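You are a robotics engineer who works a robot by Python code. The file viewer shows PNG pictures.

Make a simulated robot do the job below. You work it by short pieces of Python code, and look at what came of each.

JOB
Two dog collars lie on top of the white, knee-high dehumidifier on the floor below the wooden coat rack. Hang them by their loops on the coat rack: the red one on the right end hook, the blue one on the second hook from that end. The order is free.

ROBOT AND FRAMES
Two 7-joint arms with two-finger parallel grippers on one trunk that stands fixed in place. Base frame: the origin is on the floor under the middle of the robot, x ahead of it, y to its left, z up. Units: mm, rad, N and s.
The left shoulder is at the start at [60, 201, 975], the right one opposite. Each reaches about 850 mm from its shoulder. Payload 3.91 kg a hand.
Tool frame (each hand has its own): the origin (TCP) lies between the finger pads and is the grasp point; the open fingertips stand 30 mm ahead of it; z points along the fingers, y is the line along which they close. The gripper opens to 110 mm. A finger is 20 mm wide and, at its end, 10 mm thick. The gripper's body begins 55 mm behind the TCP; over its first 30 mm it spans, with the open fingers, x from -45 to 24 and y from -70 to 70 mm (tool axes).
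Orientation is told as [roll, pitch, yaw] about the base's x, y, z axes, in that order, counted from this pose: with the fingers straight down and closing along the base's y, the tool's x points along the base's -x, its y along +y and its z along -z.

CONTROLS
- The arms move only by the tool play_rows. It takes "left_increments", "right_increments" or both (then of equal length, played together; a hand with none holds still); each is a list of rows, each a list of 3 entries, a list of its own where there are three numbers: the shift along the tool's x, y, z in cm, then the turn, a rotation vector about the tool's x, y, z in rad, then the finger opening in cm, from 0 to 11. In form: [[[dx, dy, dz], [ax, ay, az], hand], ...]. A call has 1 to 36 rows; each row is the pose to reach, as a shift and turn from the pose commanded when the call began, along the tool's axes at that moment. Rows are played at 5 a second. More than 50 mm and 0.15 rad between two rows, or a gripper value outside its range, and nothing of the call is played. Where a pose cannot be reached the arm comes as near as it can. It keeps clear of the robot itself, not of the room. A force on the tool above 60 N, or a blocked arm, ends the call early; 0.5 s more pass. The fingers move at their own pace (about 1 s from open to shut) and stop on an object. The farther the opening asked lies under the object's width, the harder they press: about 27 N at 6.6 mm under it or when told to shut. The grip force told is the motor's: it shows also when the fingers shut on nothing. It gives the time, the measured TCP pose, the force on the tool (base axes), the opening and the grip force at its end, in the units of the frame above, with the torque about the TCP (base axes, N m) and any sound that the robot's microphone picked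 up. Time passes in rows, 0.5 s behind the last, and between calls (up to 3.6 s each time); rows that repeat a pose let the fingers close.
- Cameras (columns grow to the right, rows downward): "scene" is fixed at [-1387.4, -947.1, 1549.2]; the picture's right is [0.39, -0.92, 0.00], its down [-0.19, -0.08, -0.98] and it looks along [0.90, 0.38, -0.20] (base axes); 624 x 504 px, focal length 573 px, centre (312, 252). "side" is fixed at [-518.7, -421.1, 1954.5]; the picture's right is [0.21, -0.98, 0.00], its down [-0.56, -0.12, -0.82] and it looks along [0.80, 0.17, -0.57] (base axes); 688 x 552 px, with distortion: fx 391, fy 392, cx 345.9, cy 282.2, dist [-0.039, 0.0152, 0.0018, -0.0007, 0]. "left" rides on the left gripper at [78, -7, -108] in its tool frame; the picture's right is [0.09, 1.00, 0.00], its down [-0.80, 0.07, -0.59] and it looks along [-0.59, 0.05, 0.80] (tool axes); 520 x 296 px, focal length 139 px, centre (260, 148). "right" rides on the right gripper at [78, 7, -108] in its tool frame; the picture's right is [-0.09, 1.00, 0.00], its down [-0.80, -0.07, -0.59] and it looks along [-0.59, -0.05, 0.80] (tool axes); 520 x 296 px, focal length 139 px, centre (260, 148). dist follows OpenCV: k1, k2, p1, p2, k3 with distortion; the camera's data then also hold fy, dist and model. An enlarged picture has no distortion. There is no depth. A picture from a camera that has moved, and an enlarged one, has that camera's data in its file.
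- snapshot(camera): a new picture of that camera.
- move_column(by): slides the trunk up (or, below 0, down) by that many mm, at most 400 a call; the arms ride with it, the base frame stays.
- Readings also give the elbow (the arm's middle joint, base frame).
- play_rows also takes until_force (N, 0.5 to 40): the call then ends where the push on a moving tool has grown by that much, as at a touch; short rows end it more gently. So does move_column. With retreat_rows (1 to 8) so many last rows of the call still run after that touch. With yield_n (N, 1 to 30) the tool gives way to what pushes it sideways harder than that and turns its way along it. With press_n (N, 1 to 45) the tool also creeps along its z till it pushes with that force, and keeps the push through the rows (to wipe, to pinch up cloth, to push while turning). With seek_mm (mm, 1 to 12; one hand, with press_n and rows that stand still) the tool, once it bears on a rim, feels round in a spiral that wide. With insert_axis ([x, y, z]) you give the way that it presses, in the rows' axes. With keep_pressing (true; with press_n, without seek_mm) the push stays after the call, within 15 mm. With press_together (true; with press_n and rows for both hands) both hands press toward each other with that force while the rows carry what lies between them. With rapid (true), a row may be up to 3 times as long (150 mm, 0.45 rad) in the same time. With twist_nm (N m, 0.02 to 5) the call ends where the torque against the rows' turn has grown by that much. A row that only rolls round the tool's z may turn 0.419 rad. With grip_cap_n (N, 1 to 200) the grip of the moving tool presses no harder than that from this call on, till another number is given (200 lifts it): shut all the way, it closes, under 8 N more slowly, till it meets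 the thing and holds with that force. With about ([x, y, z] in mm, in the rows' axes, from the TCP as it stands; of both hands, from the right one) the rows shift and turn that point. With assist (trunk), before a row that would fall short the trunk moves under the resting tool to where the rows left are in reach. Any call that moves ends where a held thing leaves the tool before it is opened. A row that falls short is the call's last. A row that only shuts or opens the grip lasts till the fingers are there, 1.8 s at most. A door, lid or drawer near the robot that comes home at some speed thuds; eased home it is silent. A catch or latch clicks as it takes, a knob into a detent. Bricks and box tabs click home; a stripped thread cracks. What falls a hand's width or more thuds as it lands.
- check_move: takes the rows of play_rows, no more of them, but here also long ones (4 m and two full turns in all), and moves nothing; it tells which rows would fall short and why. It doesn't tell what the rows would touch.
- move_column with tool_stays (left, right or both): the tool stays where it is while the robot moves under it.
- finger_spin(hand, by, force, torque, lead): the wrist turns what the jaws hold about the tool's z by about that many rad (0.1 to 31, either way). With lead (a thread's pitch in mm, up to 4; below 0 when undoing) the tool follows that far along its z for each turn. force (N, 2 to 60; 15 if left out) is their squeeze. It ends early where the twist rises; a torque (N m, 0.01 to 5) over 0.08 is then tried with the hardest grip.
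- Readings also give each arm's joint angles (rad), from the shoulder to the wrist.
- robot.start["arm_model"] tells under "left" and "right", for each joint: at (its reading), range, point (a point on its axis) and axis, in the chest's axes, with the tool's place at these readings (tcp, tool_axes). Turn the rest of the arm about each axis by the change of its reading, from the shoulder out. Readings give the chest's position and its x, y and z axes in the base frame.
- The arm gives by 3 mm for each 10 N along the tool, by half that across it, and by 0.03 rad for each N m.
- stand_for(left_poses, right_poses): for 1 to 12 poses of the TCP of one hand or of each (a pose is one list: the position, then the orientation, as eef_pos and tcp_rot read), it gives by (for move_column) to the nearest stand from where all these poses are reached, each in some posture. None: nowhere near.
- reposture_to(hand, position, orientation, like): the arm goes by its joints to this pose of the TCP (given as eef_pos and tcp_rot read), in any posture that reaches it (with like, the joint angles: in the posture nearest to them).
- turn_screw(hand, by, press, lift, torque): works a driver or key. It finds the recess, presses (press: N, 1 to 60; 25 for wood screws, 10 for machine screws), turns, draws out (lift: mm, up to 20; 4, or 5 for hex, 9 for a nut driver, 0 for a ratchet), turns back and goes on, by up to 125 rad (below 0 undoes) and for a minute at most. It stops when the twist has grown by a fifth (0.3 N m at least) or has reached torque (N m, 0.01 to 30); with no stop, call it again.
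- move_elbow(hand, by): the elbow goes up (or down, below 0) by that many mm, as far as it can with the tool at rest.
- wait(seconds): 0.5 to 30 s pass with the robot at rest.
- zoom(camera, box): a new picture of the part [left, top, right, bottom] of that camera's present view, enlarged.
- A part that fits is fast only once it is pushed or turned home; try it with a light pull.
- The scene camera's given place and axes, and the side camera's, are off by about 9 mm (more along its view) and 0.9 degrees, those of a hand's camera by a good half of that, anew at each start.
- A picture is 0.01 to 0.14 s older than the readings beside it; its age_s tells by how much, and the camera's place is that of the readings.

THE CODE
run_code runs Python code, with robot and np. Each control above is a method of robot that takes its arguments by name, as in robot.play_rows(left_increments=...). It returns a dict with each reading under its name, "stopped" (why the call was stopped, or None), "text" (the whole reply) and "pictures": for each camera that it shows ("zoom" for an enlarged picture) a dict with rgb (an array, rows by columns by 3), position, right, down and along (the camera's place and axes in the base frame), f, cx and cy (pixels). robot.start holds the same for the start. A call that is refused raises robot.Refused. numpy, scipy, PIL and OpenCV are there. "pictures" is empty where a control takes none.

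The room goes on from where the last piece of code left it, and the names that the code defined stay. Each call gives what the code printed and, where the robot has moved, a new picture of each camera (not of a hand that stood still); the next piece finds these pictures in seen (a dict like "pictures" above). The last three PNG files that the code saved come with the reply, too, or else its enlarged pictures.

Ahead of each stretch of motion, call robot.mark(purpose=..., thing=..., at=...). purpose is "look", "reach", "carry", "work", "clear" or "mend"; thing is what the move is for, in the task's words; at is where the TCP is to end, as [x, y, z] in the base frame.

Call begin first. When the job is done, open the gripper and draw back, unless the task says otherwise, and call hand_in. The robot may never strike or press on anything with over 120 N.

Request:
begin()

```text
The code runs in /workdir/runs/start0.
time: 0.0
left_eef_pos: [419.6, 201.2, 1214.2]
left_tcp_rot: [0.0, 0.001, 0.0]
left_contact_force: [0.0, 0.7, -0.2]
left_ft_torque: [0.04, -0.03, -0.05]
left_grip_width: 110.0
left_grasp_force: 0.2
left_joint angles: [-0.511, 0.278, -0.162, 0.993, -0.311, 1.981, 0.243]
left_elbow: [140.6, 270.8, 1295.8]
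right_eef_pos: [420.7, -201.9, 1215.1]
right_tcp_rot: [-0.002, 0.004, -0.001]
right_contact_force: [0.1, 0.0, 0.3]
right_ft_torque: [-0.03, -0.03, 0.03]
right_grip_width: 110.2
right_grasp_force: 0.2
right_joint angles: [-0.478, 0.276, -0.11, 0.993, -0.323, 1.984, 0.255]
right_elbow: [139.9, -272.0, 1296.1]
trunk travel left (down, up): [-419.0, 171.0]
chest position: [1.8, 0.0, 973.8]
chest axes: [[1.0, 0.0, -0.0015], [0.0, 1.0, 0.0], [0.0015, 0.0, 1.0]]
at 0 s; pictures: scene, right, left, side
```

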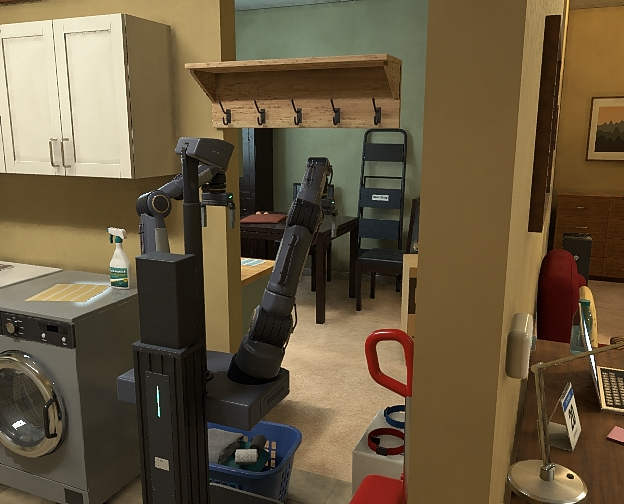

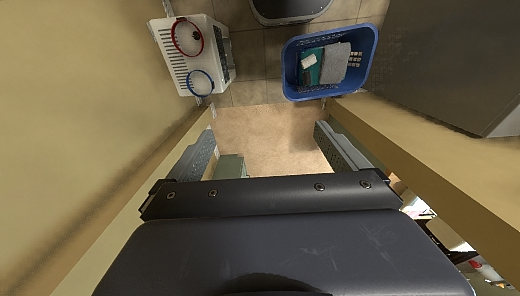

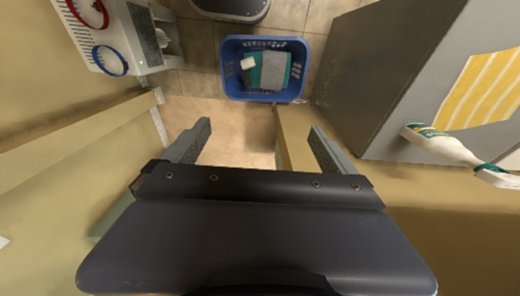

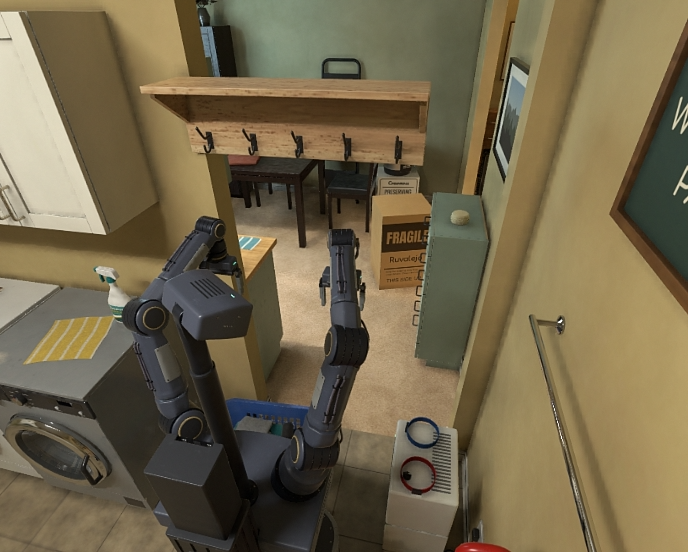

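```python
import json
s=robot.start
print(s.keys())
for k,v in s['pictures'].items():
    print(k,{a:(b if a!='rgb' else b.shape) for a,b in v.items()})
print(s['arm_model'])
from PIL import Image
z1=robot.zoom(camera='side',box=[375,405,475,505]); 
z2=robot.zoom(camera='scene',box=[345,390,425,470]);
z3=robot.zoom(camera='right',box=[140,10,240,110]);
for i,z in enumerate([z1,z2,z3]):
    p=z['pictures']['zoom']; print({a:(b if a!='rgb' else b.shape) for a,b in p.items()})
    Image.fromarray(p['rgb']).save(f'z{i}.png')
```

```text
dict_keys(['stopped', 'text', 'time', 'left_eef_pos', 'left_tcp_rot', 'left_contact_force', 'left_ft_torque', 'left_grip_width', 'left_grasp_force', 'left_joint angles', 'left_elbow', 'right_eef_pos', 'right_tcp_rot', 'right_contact_force', 'right_ft_torque', 'right_grip_width', 'right_grasp_force', 'right_joint angles', 'right_elbow', 'trunk travel left (down, up)', 'chest position', 'chest axes', 'pictures', 'arm_model'])
scene {'position': array([-1387.4,  -947.1,  1549.2]), 'right': array([ 0.3924, -0.9198,  0.    ]), 'down': array([-0.1874, -0.08  , -0.979 ]), 'along': array([ 0.9005,  0.3842, -0.2037]), 'f': 573.1, 'cx': 312.0, 'cy': 252.0, 'age_s': 0.118, 'rgb': (504, 624, 3)}
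right {'position': array([ 343.1, -194. , 1321.5]), 'right': array([ 8.89e-02,  9.96e-01, -5.00e-04]), 'down': array([ 0.801 , -0.0712,  0.5943]), 'along': array([ 0.5919, -0.0533, -0.8042]), 'f': 139.2, 'cx': 260.0, 'cy': 148.0, 'age_s': 0.118, 'rgb': (296, 520, 3)}
left {'position': array([ 343.3,  194.6, 1322.9]), 'right': array([-8.86e-02,  9.96e-01,  6.00e-04]), 'down': array([0.8019, 0.071 , 0.5932]), 'along': array([ 0.5909,  0.0531, -0.805 ]), 'f': 139.2, 'cx': 260.0, 'cy': 148.0, 'age_s': 0.137, 'rgb': (296, 520, 3)}
side {'position': array([-518.7, -421.1, 1954.5]), 'right': array([ 0.2058, -0.9786,  0.    ]), 'down': array([-0.5602, -0.1178, -0.82  ]), 'along': array([ 0.8024,  0.1688, -0.5724]), 'f': 391.0, 'cx': 345.9, 'cy': 282.2, 'fy': 392.0, 'dist': array([-0.039 ,  0.0152,  0.0018, -0.0007,  0.    ]), 'model': 'radial', 'age_s': 0.118, 'rgb': (552, 688, 3)}
{'left': {'at': [-0.51173, 0.27716, -0.16266, 0.99309, -0.30997, 1.9806, 0.24312], 'range': [[-2.25147, 2.25147], [-1.46608, 2.05949], [-2.56563, 2.56563], [0.03491, 2.6529], [-2.86234, 2.86234], [-2.00713, 2.00713], [-3.00197, 3.00197]], 'point': [[58.7, 146.2, -150.9], [58.5, 201.4, 0.3], [82.5, 222.1, 96.6], [138.6, 270.4, 321.4], [227.4, 248.3, 361.3], [416.1, 201.5, 446.3], [416.3, 201.5, 376.3]], 'axis': [[-0.0015, 0.3429, 0.9394], [0.4902, 0.819, -0.2982], [-0.2371, -0.204, -0.9499], [0.348, 0.895, -0.279], [-0.8893, 0.2209, -0.4005], [0.2408, 0.9706, 0.0006], [-0.0023, 0.0, 1.0]], 'slides': [False, False, False, False, False, False, False], 'tcp': [416.6, 201.5, 241.3], 'tool_axes': [[-1.0, 0.0, -0.0023], [0.0, 1.0, 0.0], [0.0023, 0.0, -1.0]]}, 'right': {'at': [-0.4777, 0.27541, -0.11083, 0.99292, -0.32376, 1.98461, 0.25412], 'range': [[-2.25147, 2.25147], [-1.46608, 2.05949], [-2.56563, 2.56563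], [0.03491, 2.6529], [-2.86234, 2.86234], [-2.00713, 2.00713], [-3.00197, 3.00197]], 'point': [[58.7, -146.2, -150.9], [58.5, -201.4, 0.3], [82.8, -222.9, 96.4], [139.6, -273.2, 320.5], [228.0, -250.2, 360.8], [415.8, -201.4, 446.5], [416.0, -201.4, 376.5]], 'axis': [[0.0015, 0.3429, -0.9394], [-0.4602, 0.8342, 0.3038], [0.24, -0.2125, 0.9472], [-0.3629, 0.8854, 0.2906], [0.8853, 0.2303, 0.404], [-0.2516, 0.9678, -0.0004], [0.002, 0.0002, -1.0]], 'slides': [False, False, False, False, False, False, False], 'tcp': [416.2, -201.3, 241.5], 'tool_axes': [[-1.0, -0.0001, -0.002], [-0.0001, 1.0, 0.0002], [0.002, 0.0002, -1.0]]}}
{'position': array([-518.7, -421.1, 1954.5]), 'right': array([ 0.2058, -0.9786,  0.    ]), 'down': array([-0.5602, -0.1178, -0.82  ]), 'along': array([ 0.8024,  0.1688, -0.5724]), 'f': 2100.1, 'cx': -85.9, 'cy': -659.4, 'age_s': 0.118, 'rgb': (548, 688, 3)}
{'position': array([-1387.4,  -947.1,  1549.2]), 'right': array([ 0.3924, -0.9198,  0.    ]), 'down': array([-0.1874, -0.08  , -0.979 ]), 'along': array([ 0.9005,  0.3842, -0.2037]), 'f': 3610.8, 'cx': -147.9, 'cy': -869.4, 'age_s': 0.118, 'rgb': (504, 624, 3)}
{'position': array([ 343.1, -194. , 1321.5]), 'right': array([ 8.89e-02,  9.96e-01, -5.00e-04]), 'down': array([ 0.801 , -0.0712,  0.5943]), 'along': array([ 0.5919, -0.0533, -0.8042]), 'f': 412.0, 'cx': 467.2, 'cy': 408.5, 'age_s': 0.118, 'rgb': (296, 520, 3)}
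at 0 s; pictures: z0.png, z1.png, z2.png
```

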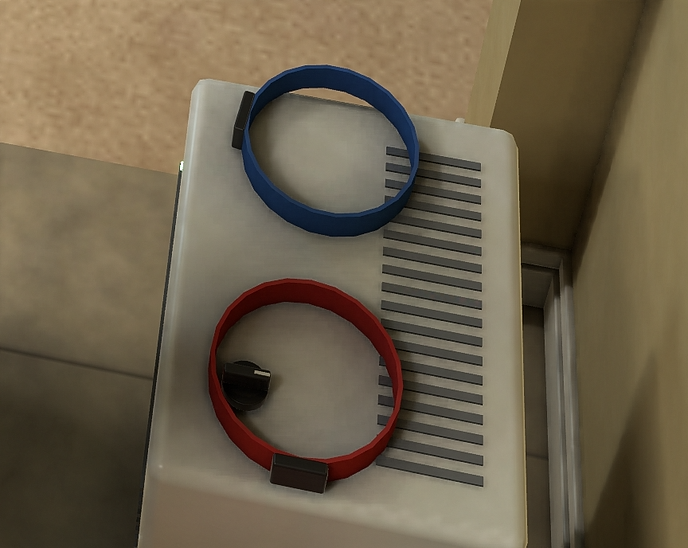

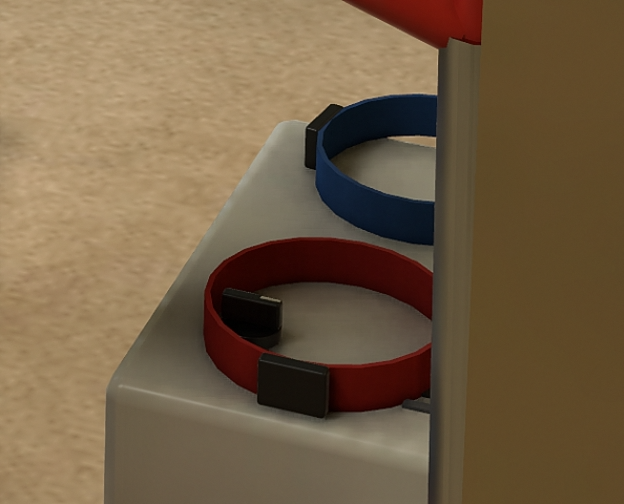

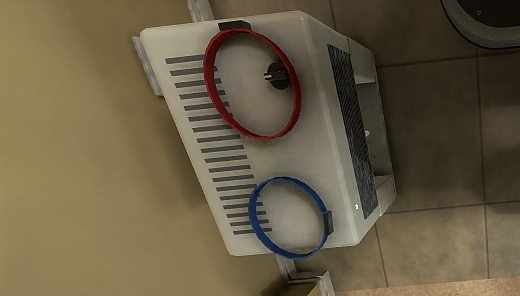

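```python
Z={'side_col':z1['pictures']['zoom'],'scene_col':z2['pictures']['zoom'],'right_col':z3['pictures']['zoom']}
def zoom(name,cam,box):
    p=robot.zoom(camera=cam,box=box)['pictures']['zoom']; Z[name]=p
    Image.fromarray(p['rgb']).save(name+'.png'); return p
zoom('side_hook','side',[325,110,425,190])
zoom('scene_hook','scene',[315,70,405,142])
zoom('left_col','left',[50,0,190,90])
```

```text
at 0 s; pictures: side_hook.png, scene_hook.png, left_col.png
```

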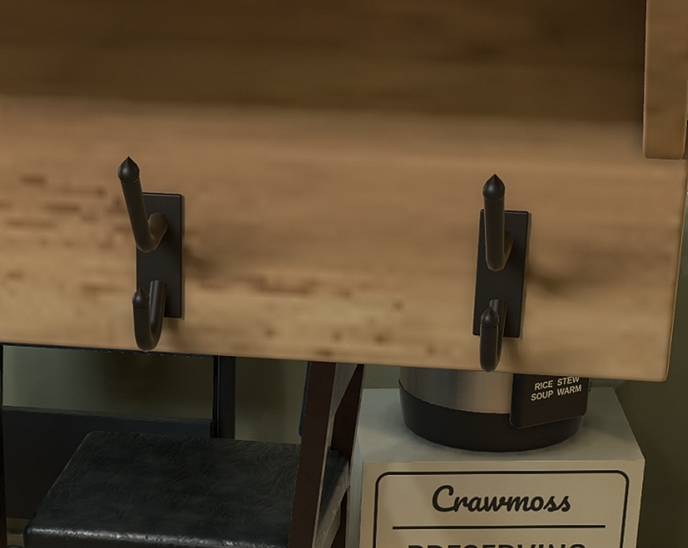

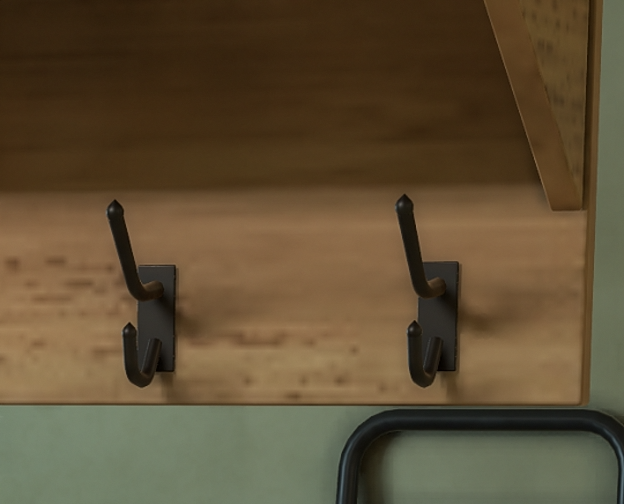

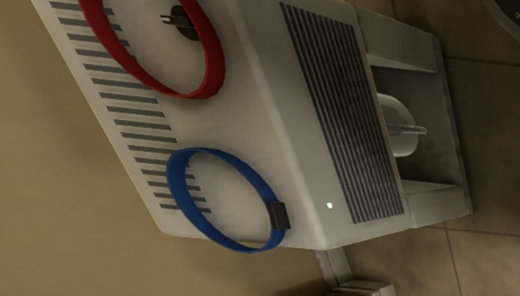

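```python
def ray(p,u,v):
    d=p['along']+p['right']*(u-p['cx'])/p['f']+p['down']*(v-p['cy'])/p.get('fy',p['f'])
    return np.array(p['position'],float),d/np.linalg.norm(d)
def tri(obs):
    A=np.zeros((3,3));b=np.zeros(3);rs=[]
    for n,u,v in obs:
        o,d=ray(Z[n] if isinstance(n,str) else n,u,v);M=np.eye(3)-np.outer(d,d);A+=M;b+=M@o;rs.append((o,M))
    x=np.linalg.solve(A,b)
    return x.round(1),[round(float(np.linalg.norm(M@(x-o))),1) for o,M in rs]
pts={'tip1':[('side_hook',494,176),('scene_hook',404.5,195)],
'tip2':[('side_hook',128,157),('scene_hook',114.5,200)],
'low1':[('side_hook',490.5,307),('scene_hook',414.5,321)],
'low2':[('side_hook',140,289),('scene_hook',129,322.5)],
'pl1tr':[('side_hook',528,211),('scene_hook',458,262)],
'pl1br':[('side_hook',521,338),('scene_hook',456,371)],
'pl2tr':[('side_hook',183,194),('scene_hook',175.5,265.5)],
'pl2br':[('side_hook',182,318),('scene_hook',174,371)],
'bend1':[('side_hook',496,262),('scene_hook',422,289)],
'bend2':[('side_hook',146,243),('scene_hook',139,292)],
'boardBR':[('side_hook',667,381),('scene_hook',583,404)],
'redbuckTL':[('side_col',272,458),('scene_col',259,359),('right_col',250,24)],
'redbuckTR':[('side_col',327,464),('scene_col',326,369),('right_col',218,26)],
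'knobmark':[('side_col',262,373),('scene_col',270,298),('right_col',268,76),('left_col',168,19)],
}
for k,v in pts.items(): print(k,*tri(v))
zoom('side_grip','side',[300,220,390,330])
zoom('side_lgrip','side',[180,205,270,300])
zoom('scene_grip','scene',[170,130,350,250])
```

```text
tip1 [ 607.6 -330.2 1669.6] [0.6, 0.6]
tip2 [ 600.6 -176.7 1670.5] [1.6, 1.6]
low1 [ 631.6 -330.2 1608.6] [1.3, 1.3]
low2 [ 623.2 -176.8 1609.3] [1.8, 1.8]
pl1tr [ 671.4 -340.6 1639.2] [1.0, 1.0]
pl1br [ 670.  -341.8 1584.1] [1.5, 1.5]
pl2tr [ 663.5 -187.8 1639.9] [1.9, 1.9]
pl2br [ 663.8 -187.5 1585. ] [2.0, 2.0]
bend1 [ 642.2 -330.5 1624.8] [1.2, 1.2]
bend2 [ 637.3 -176.7 1625.3] [1.6, 1.6]
boardBR [ 677.  -408.2 1567. ] [1.3, 1.3]
redbuckTL [ 227.7 -489.7  561.8] [15.3, 7.7, 9.0]
redbuckTR [ 226.5 -527.   567.9] [12.9, 8.8, 5.2]
knobmark [ 282.1 -478.3  560.9] [16.0, 9.3, 3.4, 11.6]
at 0 s; pictures: side_grip.png, side_lgrip.png, scene_grip.png
```

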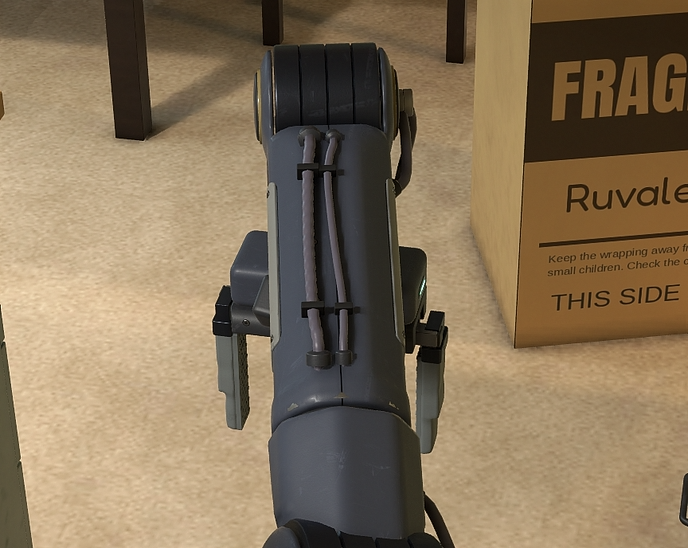

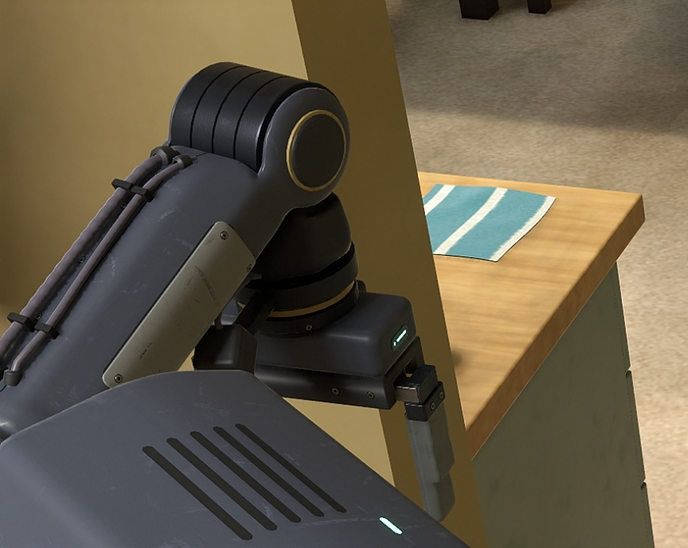

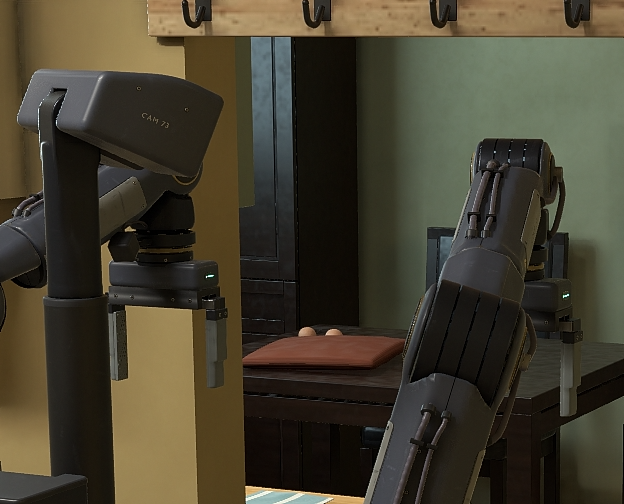

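```python
from scipy.spatial.transform import Rotation as Rot
from PIL import ImageDraw
R0=np.diag([-1.,1,-1])
def rpy2R(r): return Rot.from_euler('xyz',r).as_matrix()@R0
def R2rpy(R): return Rot.from_matrix(R@R0.T).as_euler('xyz')
def proj(p,X):
    d=np.atleast_2d(X)-p['position']
    z=d@p['along']
    return np.c_[p['cx']+p['f']*(d@p['right'])/z,p['cy']+p.get('fy',p['f'])*(d@p['down'])/z]
def tips(st,h):
    R=rpy2R(st[h+'_tcp_rot']);t=np.array(st[h+'_eef_pos']);w=st[h+'_grip_width']/2
    return [np.array([t+R@np.array([x,sg*y,30]) for x,y in [(-10,w),(10,w),(10,w+10),(-10,w+10)]]) for sg in(1,-1)]
def over(name,polys,out,scale=1):
    p=Z[name];im=Image.fromarray(p['rgb']);im=im.resize((im.width*scale,im.height*scale),Image.LANCZOS);d=ImageDraw.Draw(im)
    for P in polys:
        q=(proj(p,P)+0.0)*scale;d.line([tuple(a) for a in q]+[tuple(q[0])],fill=(255,0,255))
    im.save(out)
zoom('side_rf','side',[310,270,375,322])
zoom('scene_lf','scene',[192,195,247,240])
zoom('scene_rf','scene',[305,205,360,250])
T=tips(s,'left')+tips(s,'right')
for n in ['side_rf','scene_lf','scene_rf']: over(n,T,n+'.png'); 
for n in ['side_rf','scene_lf','scene_rf','side_lgrip']:
    print(n,Z[n]['f']); 
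    for P in T: print(proj(Z[n],P).round(1).tolist())
```

```text
side_rf 4128.2
[[-1087.1, 193.4], [-1118.3, 229.7], [-1147.4, 225.8], [-1115.9, 189.6]]
[[-765.6, 235.5], [-793.3, 272.9], [-763.2, 276.9], [-736.0, 239.4]]
[[138.4, 349.8], [121.4, 390.0], [89.0, 385.8], [106.4, 345.7]]
[[496.6, 396.4], [484.1, 437.8], [517.6, 442.2], [529.7, 400.7]]
scene_lf 6419.3
[[184.5, 403.8], [151.4, 412.9], [126.2, 410.9], [159.5, 401.8]]
[[466.3, 425.6], [434.9, 435.1], [461.3, 437.2], [492.5, 427.7]]
[[1276.0, 485.4], [1250.1, 495.8], [1220.8, 493.6], [1246.9, 483.2]]
[[1603.5, 510.1], [1580.1, 521.0], [1610.7, 523.3], [1633.9, 512.4]]
scene_rf 6419.3
[[-1081.1, 291.8], [-1114.2, 300.9], [-1139.4, 298.9], [-1106.1, 289.8]]
[[-799.3, 313.6], [-830.7, 323.1], [-804.3, 325.2], [-773.1, 315.7]]
[[10.4, 373.4], [-15.5, 383.8], [-44.8, 381.6], [-18.7, 371.2]]
[[337.9, 398.1], [314.5, 409.0], [345.1, 411.3], [368.3, 400.4]]
side_lgrip 2241.4
[[244.3, 481.0], [227.4, 500.7], [211.6, 498.6], [228.7, 478.9]]
[[418.8, 503.8], [403.8, 524.1], [420.1, 526.3], [435.0, 506.0]]
[[909.7, 565.9], [900.4, 587.7], [882.9, 585.4], [892.3, 563.7]]
[[1104.2, 591.2], [1097.4, 613.7], [1115.6, 616.1], [1122.1, 593.5]]
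at 0 s; pictures: side_rf.png, scene_lf.png, scene_rf.png
```

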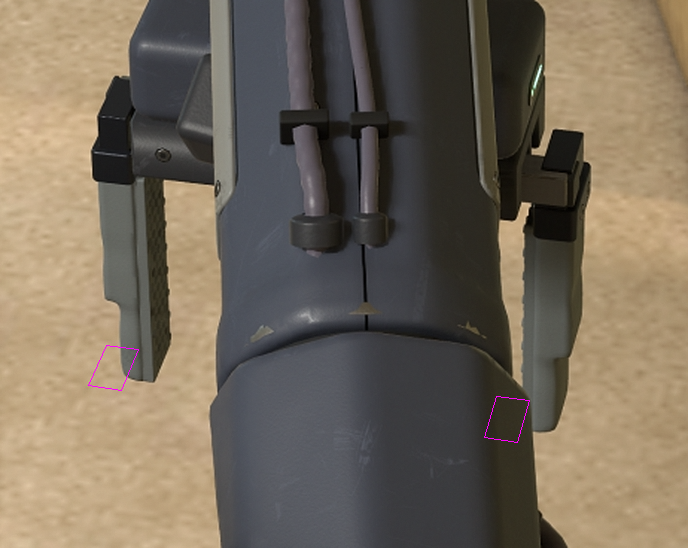

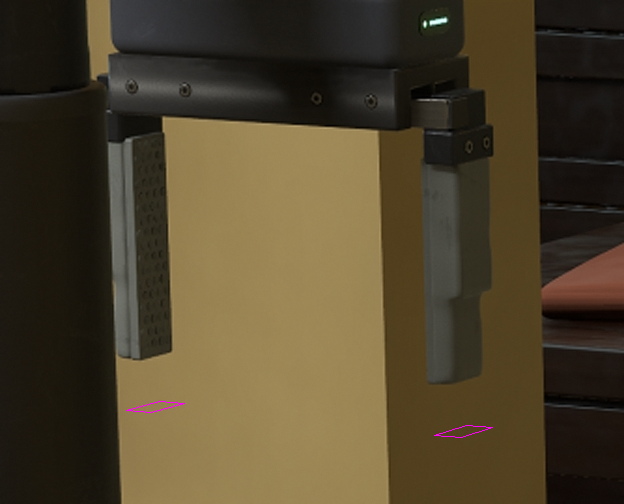

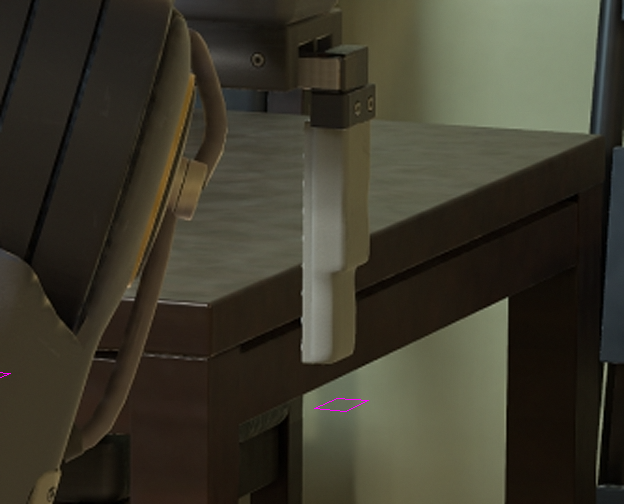

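```python
zoom('side_red','side',[392,450,447,500])
zoom('right_red','right',[162,12,214,60])
zoom('right_blue','right',[178,64,230,102])
for n in ['right_red','right_blue']:
    im=Image.fromarray(Z[n]['rgb']);im.resize((im.width*2,im.height*2),Image.LANCZOS).save(n+'.png')
```

```text
at 0 s; pictures: side_red.png, right_red.png, right_blue.png
```

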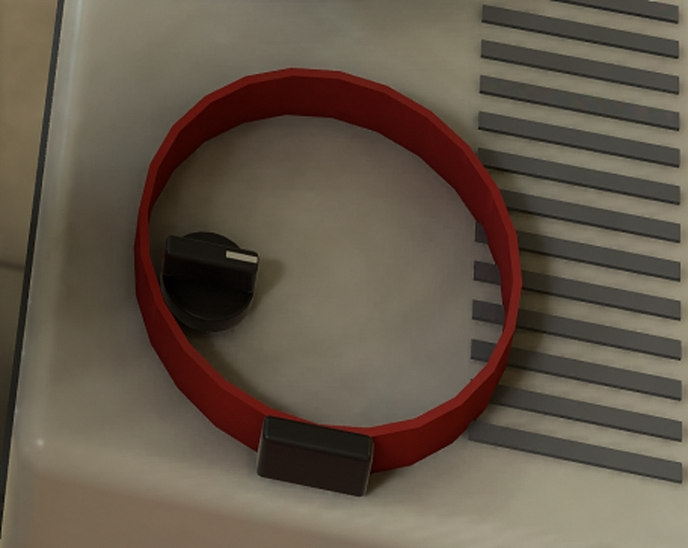

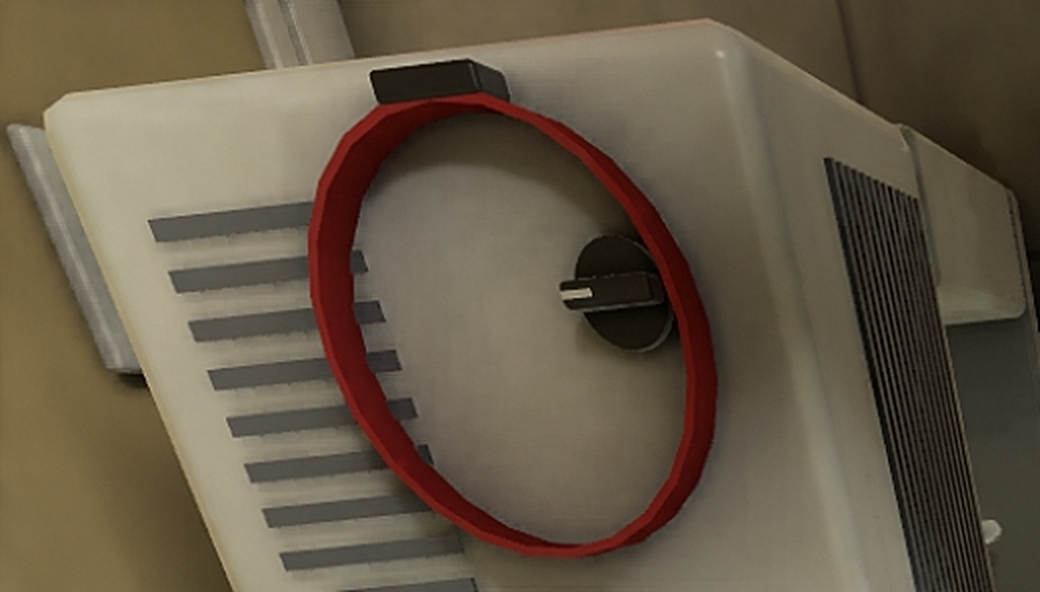

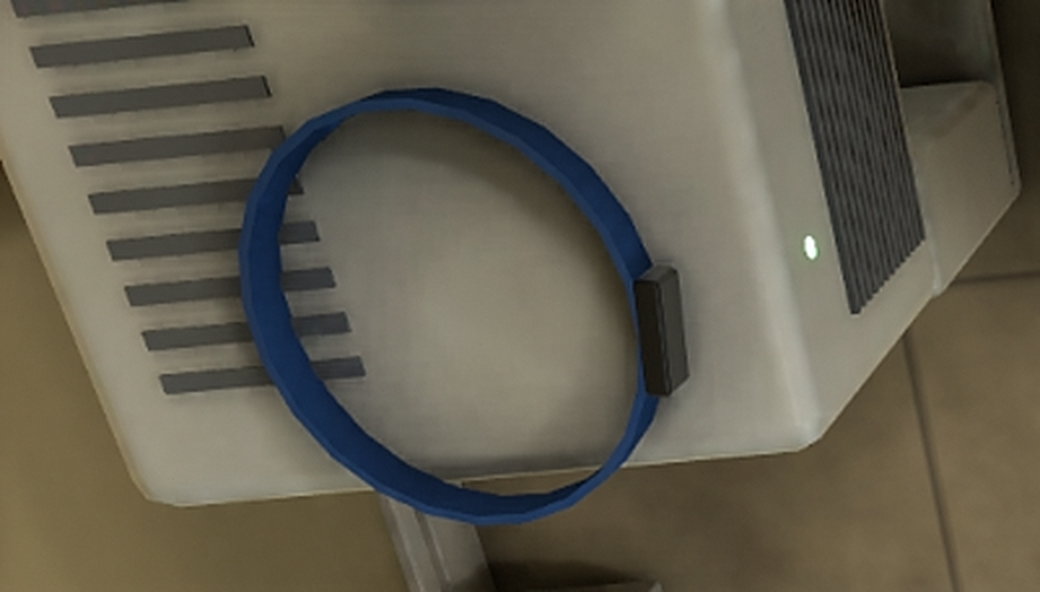

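```python
zoom('side_rack','side',[130,40,450,200])
zoom('scene_rack','scene',[175,30,415,150])
zoom('side_rail','side',[440,290,688,552])
```

```text
at 0 s; pictures: side_rack.png, scene_rack.png, side_rail.png
```

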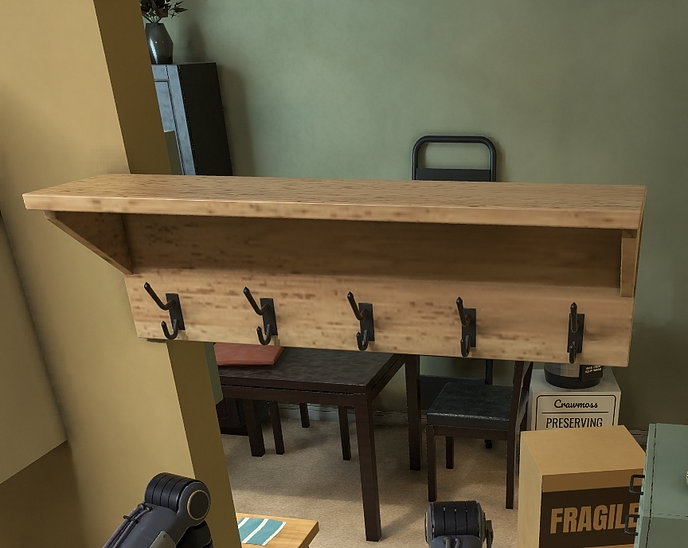

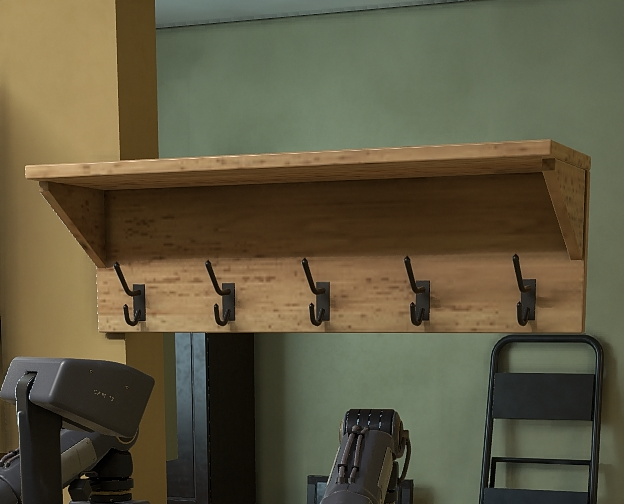

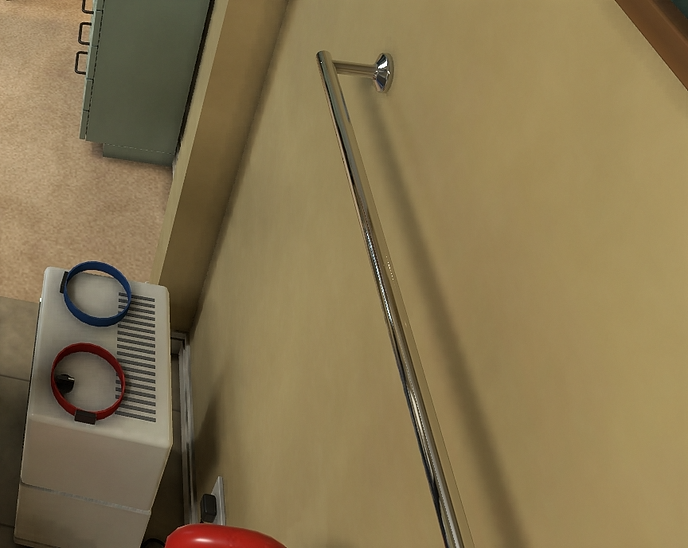

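```python
zoom('right_f1','right',[170,115,250,165])
zoom('right_f2','right',[290,108,370,158])
T=tips(s,'right')
for n in ['right_f1','right_f2']:
    over(n,T,n+'.png',2)
    for P in T: print(n,(2*proj(Z[n],P)).round(1).tolist())
im=Image.fromarray(s['pictures']['right']['rgb']);im.resize((im.width*2,im.height*2),Image.LANCZOS).save('r.png')
```

```text
right_f1 [[1679.4, 241.8], [1705.6, 50.9], [1819.6, 41.7], [1784.7, 233.8]]
right_f1 [[562.1, 325.8], [500.3, 148.5], [395.3, 157.0], [464.5, 333.1]]
right_f2 [[258.6, 324.6], [284.8, 133.7], [398.8, 124.5], [363.9, 316.6]]
right_f2 [[-858.7, 408.6], [-920.5, 231.3], [-1025.5, 239.8], [-956.3, 415.9]]
at 0 s; pictures: right_f1.png, right_f2.png, r.png
```

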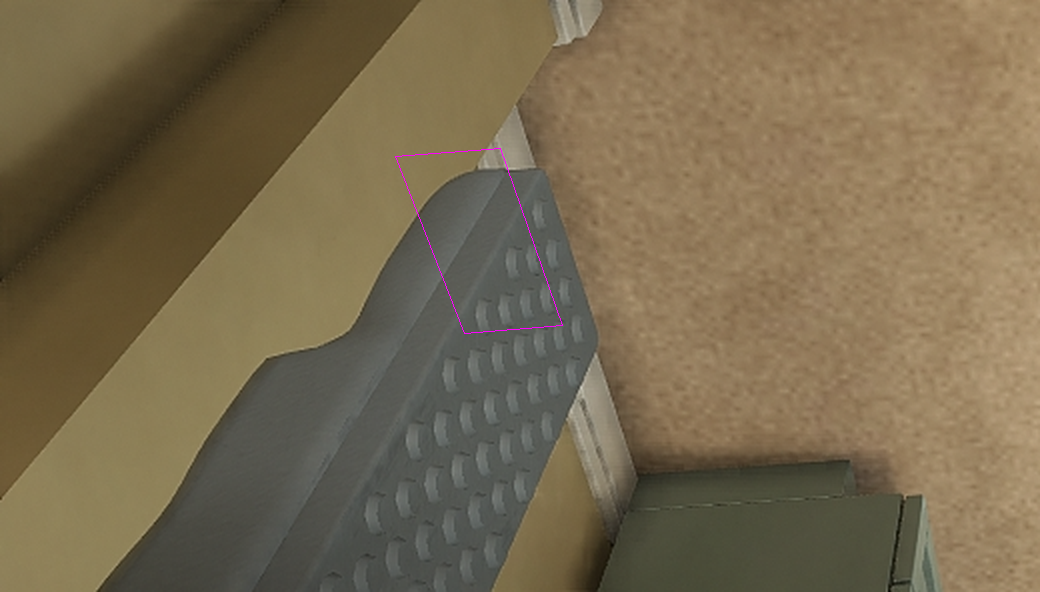

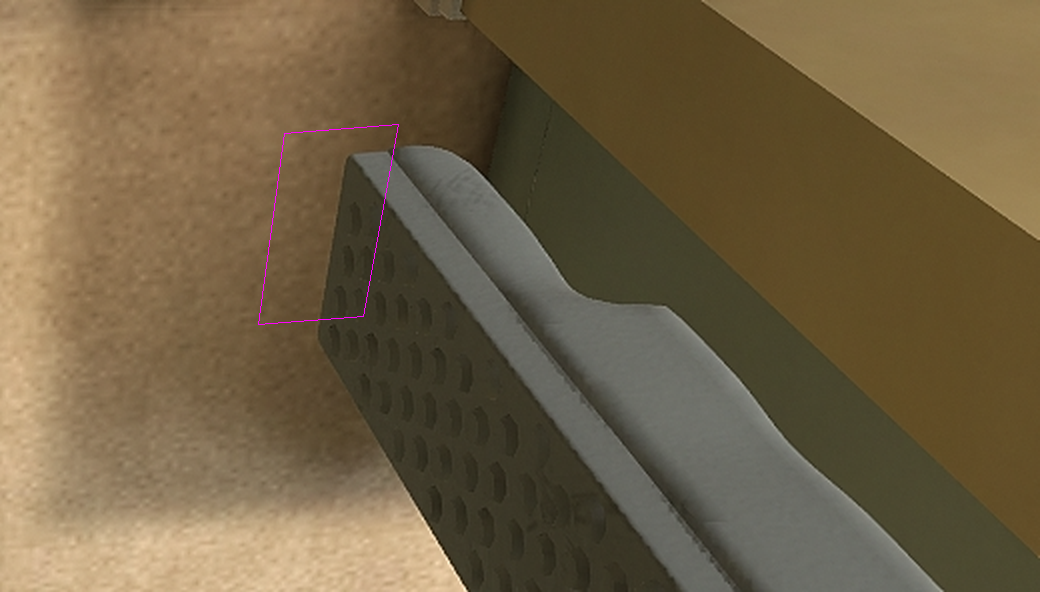

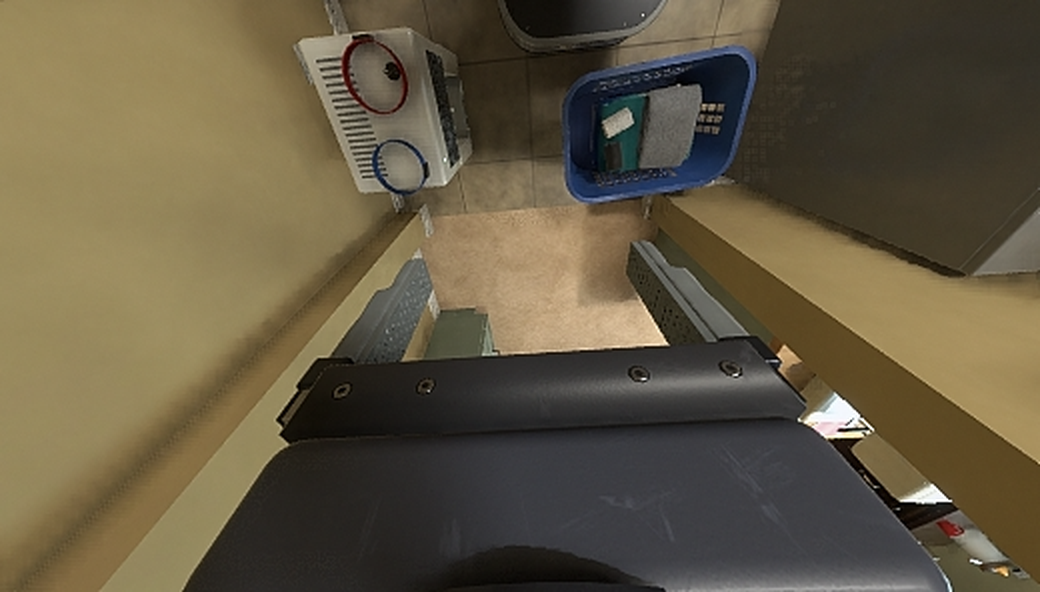

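```python
from scipy.optimize import least_squares
cams=['scene','side','right','left']
def camof(n): return n.split('_')[0]
def corr(p,c):
    B=np.c_[p['right'],p['down'],p['along']]
    U,_,Vt=np.linalg.svd(B);B=U@Vt
    B2=B@Rot.from_rotvec(c[3:]).as_matrix()
    q=dict(p);q['position']=np.array(p['position'])+B@c[:3];q['right'],q['down'],q['along']=B2.T
    return q
TL=tips(s,'left');TR=tips(s,'right')
known=[('side_rf',TR[0][1],155,381),('side_rf',TR[0][0],171,341),('side_rf',TR[1][2],555,433),
('scene_lf',TL[0][0],172,351.5),('scene_lf',TL[0][1],139,360),('scene_lf',TL[1][1],425,383),('scene_lf',TL[1][3],482,376),
('scene_rf',TR[1][1],301,362),('scene_rf',TR[1][3],355,353),('side_lgrip',TL[1][3],455,502),
('right_f1',TR[1][1],543/2,168/2),('right_f1',TR[1][0],599/2,345/2),('right_f2',TR[0][1],347/2,154/2),('right_f2',TR[0][0],317/2,338/2)]
ties={k:v for k,v in pts.items() if not k.startswith(('redb','knob'))}
ties.update({
'slat0a':[('side_red',682,464),('right_red',155/2,242/2)],
'slatNa':[('side_col',386,147),('right_blue',365/2,376/2),('left_col',212,212)],
'slatNb':[('side_col',481,162),('right_blue',166/2,394/2),('left_col',162,210)],
'led':[('side_col',181,166),('right_blue',405,123.5),('left_col',329,205)],
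'knob':[('side_red',241,257),('right_red',577/2,294/2),('scene_col',270,298),('left_col',167,19)],
'rbTL':[('side_red',261,437),('scene_col',258,359),('right_red',471/2,59/2)],
'rbTR':[('side_red',371,454),('scene_col',326,370),('right_red',370/2,71/2)],
'rbBL':[('side_red',257,476),('scene_col',258,404)],
'rbBR':[('side_red',367,496),('scene_col',326,418)],
'bb_near':[('side_col',236,124),('scene_col',305,127),('right_blue',660/2,279/2)],
'bb_far':[('side_col',244,91),('scene_col',333,103),('right_blue',672/2,395/2)],
'tip5':[('side_rack',146,283),('scene_rack',116,262)],
'tip4':[('side_rack',245.5,287),('scene_rack',208,260)],
'tip3':[('side_rack',350,292),('scene_rack',305,257.5)],
'shFL':[('side_rack',23,194),('scene_rack',25,166)],
'shFR':[('side_rack',640,210),('scene_rack',550,139.5)],
'shBR':[('side_rack',646,185),('scene_rack',591,156)],
'boardBL':[('side_rack',137,337),('scene_rack',99,332)],
})
def BA():
    names=list(ties);X0=np.concatenate([tri(ties[k])[0] for k in names])
    def res(x):
        C={c:x[6*i:6*i+6] for i,c in enumerate(cams)};r=[]
        for c in cams:
            st,sr=(7,0.011) if c in('scene','side') else (4,0.007)
            r+=list(C[c][:3]/np.array([st,st,st*1.5]))+list(C[c][3:]/sr)
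        cache={}
        def P(n):
            if n not in cache: cache[n]=corr(Z[n],C[camof(n)])
            return cache[n]
        def e(n,X,u,v,smm):
            p=P(n);dist=(X-p['position'])@p['along'];sp=np.hypot(1.0,smm*p['f']/dist)
            return list((proj(p,X)[0]-[u,v])/sp)
        for n,X,u,v in known: r+=e(n,X,u,v,0.8)
        Xs=dict(zip(names,x[24:].reshape(-1,3)))
        for k in names:
            for n,u,v in ties[k]: r+=e(n,Xs[k],u,v,0.6)
        for a,b in [('tip1','tip5'),('shFL','shFR'),('shFR','shBR'),('slat0a','slatNb'),('slatNa','slatNb')]: r.append((Xs[a][2]-Xs[b][2])/0.5)
        return np.array(r)
    o=least_squares(res,np.r_[np.zeros(24),X0],x_scale=np.r_[np.tile([1,1,1,.001,.001,.001],4),np.ones(len(X0))],loss='soft_l1')
    print('rms',np.sqrt(np.mean(o.fun**2)),'max',np.abs(o.fun).max())
    return {c:o.x[6*i:6*i+6] for i,c in enumerate(cams)},dict(zip(names,o.x[24:].reshape(-1,3)))
C,X=BA()
np.set_printoptions(suppress=True,precision=3,linewidth=150)
for c in cams: print(c,C[c][:3],np.degrees(C[c][3:]))
for k in X: print(k,X[k].round(1))
```

```text
rms 0.4508167859897427 max 2.8075983799825464
scene [ 5.368  0.029 -0.519] [-0.438 -0.033 -0.155]
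side [-2.772  2.208  0.562] [-0.039 -0.342  0.265]
right [-5.607 -0.718  2.375] [0.462 0.331 0.043]
left [-1.329  1.409  0.061] [-0.049 -0.121 -0.208]
tip1 [ 646.4 -320.3 1655.6]
tip2 [ 646.6 -160.3 1656.1]
low1 [ 669.6 -320.5 1593.2]
low2 [ 667.6 -160.9 1593.2]
pl1tr [ 711.2 -330.9 1624.5]
pl1br [ 708.5 -332.3 1568. ]
pl2tr [ 710.6 -171.8 1624.5]
pl2br [ 708.7 -172.  1568.1]
bend1 [ 681.  -320.6 1609.8]
bend2 [ 683.  -160.6 1609.5]
boardBR [ 712.6 -400.8 1550.9]
slat0a [ 252.2 -630.7  531.2]
slatNa [ 490.  -560.6  531.2]
slatNb [ 490.9 -631.1  531.3]
led [ 469.9 -409.9  490.8]
knob [ 280.6 -480.1  553.5]
rbTL [ 219.8 -491.6  554.8]
rbTR [ 220.5 -526.7  556.5]
rbBL [ 219.9 -492.3  529.5]
rbBR [ 220.2 -528.2  530.4]
bb_near [ 466.2 -445.   555. ]
bb_far [ 500.9 -450.9  554.2]
tip5 [ 642.3  316.9 1655.6]
tip4 [ 645.7  158.8 1655.8]
tip3 [ 642.9   -2.6 1656.5]
shFL [ 531.4  397.6 1789.1]
shFR [ 531.8 -398.  1789.3]
shBR [ 731.2 -399.1 1789.4]
boardBL [ 716.3  400.6 1550.1]
at 0 s; pictures: none, as the robot has not moved
```

```python
def cam(n): return corr(Z[n],C[camof(n)])
def onplane(p,u,v,ax,val):
    o,d=ray(p,u,v);return o+d*(val-o[ax])/d[ax]
def circ(P):
    A=np.c_[2*P[:,:2],np.ones(len(P))];c=np.linalg.lstsq(A,(P[:,:2]**2).sum(1),rcond=None)[0]
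    r=np.sqrt(c[2]+c[0]**2+c[1]**2);return c[:2],r,(np.linalg.norm(P[:,:2]-c[:2],axis=1)-r).round(1)
p=cam('side_red');P=np.array([onplane(p,u,v,2,555) for u,v in [(292,68),(341,71),(389,86),(433,114),(471,149),(501,193),(518,238),(522,285),(247,76),(206,95),(173,126),(150,165)]]);print(circ(P))
p=cam('right_red');P=np.array([onplane(p,u/2,v/2,2,555) for u,v in [(383,104),(344,133),(319,179),(308,238),(311,304),(327,374),(356,437),(396,491),(445,529),(500,552),(555,559)]]);print(circ(P))
p=cam('right_blue');P=np.array([onplane(p,u/2,v/2,2,555) for u,v in [(270,152),(247,199),(239,255),(245,315),(264,375),(296,431),(340,476),(391,507),(447,522),(500,524)]]);print(circ(P))
p=cam('side_col');P=np.array([onplane(p,u,v,2,555) for u,v in [(250,101),(263,85),(281,72),(302,65),(325,64),(349,68),(371,77),(392,92),(407,110),(417,131)]]);print(circ(P))
def ring(c,r,z,n=48):
    a=np.linspace(0,2*np.pi,n,endpoint=False);return np.c_[c[0]+r*np.cos(a),c[1]+r*np.sin(a),np.full(n,z)]
def overp(p,polys,out,scale=1):
    im=Image.fromarray(p['rgb']);im=im.resize((im.width*scale,im.height*scale),Image.LANCZOS);d=ImageDraw.Draw(im)
    for P in polys:
        q=proj(p,P)*scale;d.line([tuple(a) for a in q]+[tuple(q[0])],fill=(0,255,0))
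    im.save(out)
# wall and rail
p=cam('side_rail')
print('wall/floor',onplane(p,187,335,2,90),onplane(p,200,500,2,90))
for y in (-700,-720,-740,-760): print(y,onplane(p,388,72,1,y))
```

```text
(array([ 289.787, -509.521]), np.float64(64.87824280173987), array([-0. ,  0.2,  0.3, -0.4, -0.2,  0. ,  0.2, -0. , -0. ,  0.2, -0.1, -0.1]))
(array([ 291.982, -511.949]), np.float64(64.40706054741982), array([ 0.9,  0.8, -0.2, -1.3, -1.6, -0.4,  0.8,  1.8,  0.9, -0.6, -1.2]))
(array([ 474.159, -520.904]), np.float64(63.55216686387656), array([ 1.5,  0.1, -1.2, -1.5, -0.6,  0.8,  1.4,  1. , -0.5, -1. ]))
(array([ 472.412, -518.23 ]), np.float64(65.33620009171229), array([ 0.5, -0.4, -0.1,  0. , -0.2,  0.1,  0.3,  0.3, -0.1, -0.2]))
wall/floor [ 716.726 -774.644   90.   ] [ 337.528 -786.348   90.   ]
-700 [ 103.395 -700.    1467.366]
-720 [ 147.698 -720.    1432.902]
-740 [ 192.001 -740.    1398.437]
-760 [ 236.304 -760.    1363.972]
at 0 s; pictures: none, as the robot has not moved
```

```python
cR=np.array([290.5,-510.5]);cB=np.array([472.7,-519.])
rings=[ring(cR,65,555),ring(cR,65,530),ring(cB,65,555),ring(cB,65,530)]
overp(cam('side_col'),rings,'a.png',2);overp(cam('right_col'),rings,'b.png',2);overp(cam('scene_col'),rings,'c.png')
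hp=[0,-np.pi/2+1e-3,0]
tests={'red_right':[290,-573,564,0,0,0],'red_far+':[353,-510,564,0,0,1.57],'red_far-':[353,-510,564,0,0,-1.57],
'blue_right':[473,-582,564,0,0,0],'blue_near-':[410,-519,564,0,0,-1.57],'blue_near+':[410,-519,564,0,0,1.57],'blue_far-':[535,-519,564,0,0,-1.57],
'h1_r':[675,-383,1555]+hp,'h1_r_hi':[640,-383,1620]+hp,'h2_r':[675,-223,1555]+hp,'h2_r_hi':[640,-223,1620]+hp,'h2_l':[675,-97,1555]+hp}
for k,v in tests.items():
    r=robot.stand_for(right_poses=[v]);print(k,r['text'])
print(robot.stand_for(right_poses=[tests[k] for k in ['red_right','blue_near-','h1_r','h1_r_hi','h2_r','h2_r_hi']]))
```

```text
red_right by: 0.0
red_far+ by: 0.0
red_far- by: 0.0
blue_right by: -200.0
blue_near- by: 0.0
blue_near+ by: 0.0
blue_far- by: -200.0
h1_r by: None
h1_r_hi by: None
h2_r by: None
h2_r_hi by: None
h2_l by: None
{'stopped': None, 'text': 'by: None', 'by': None, 'pictures': {}}
at 0 s; pictures: scene, side, a.png, b.png, c.png
```

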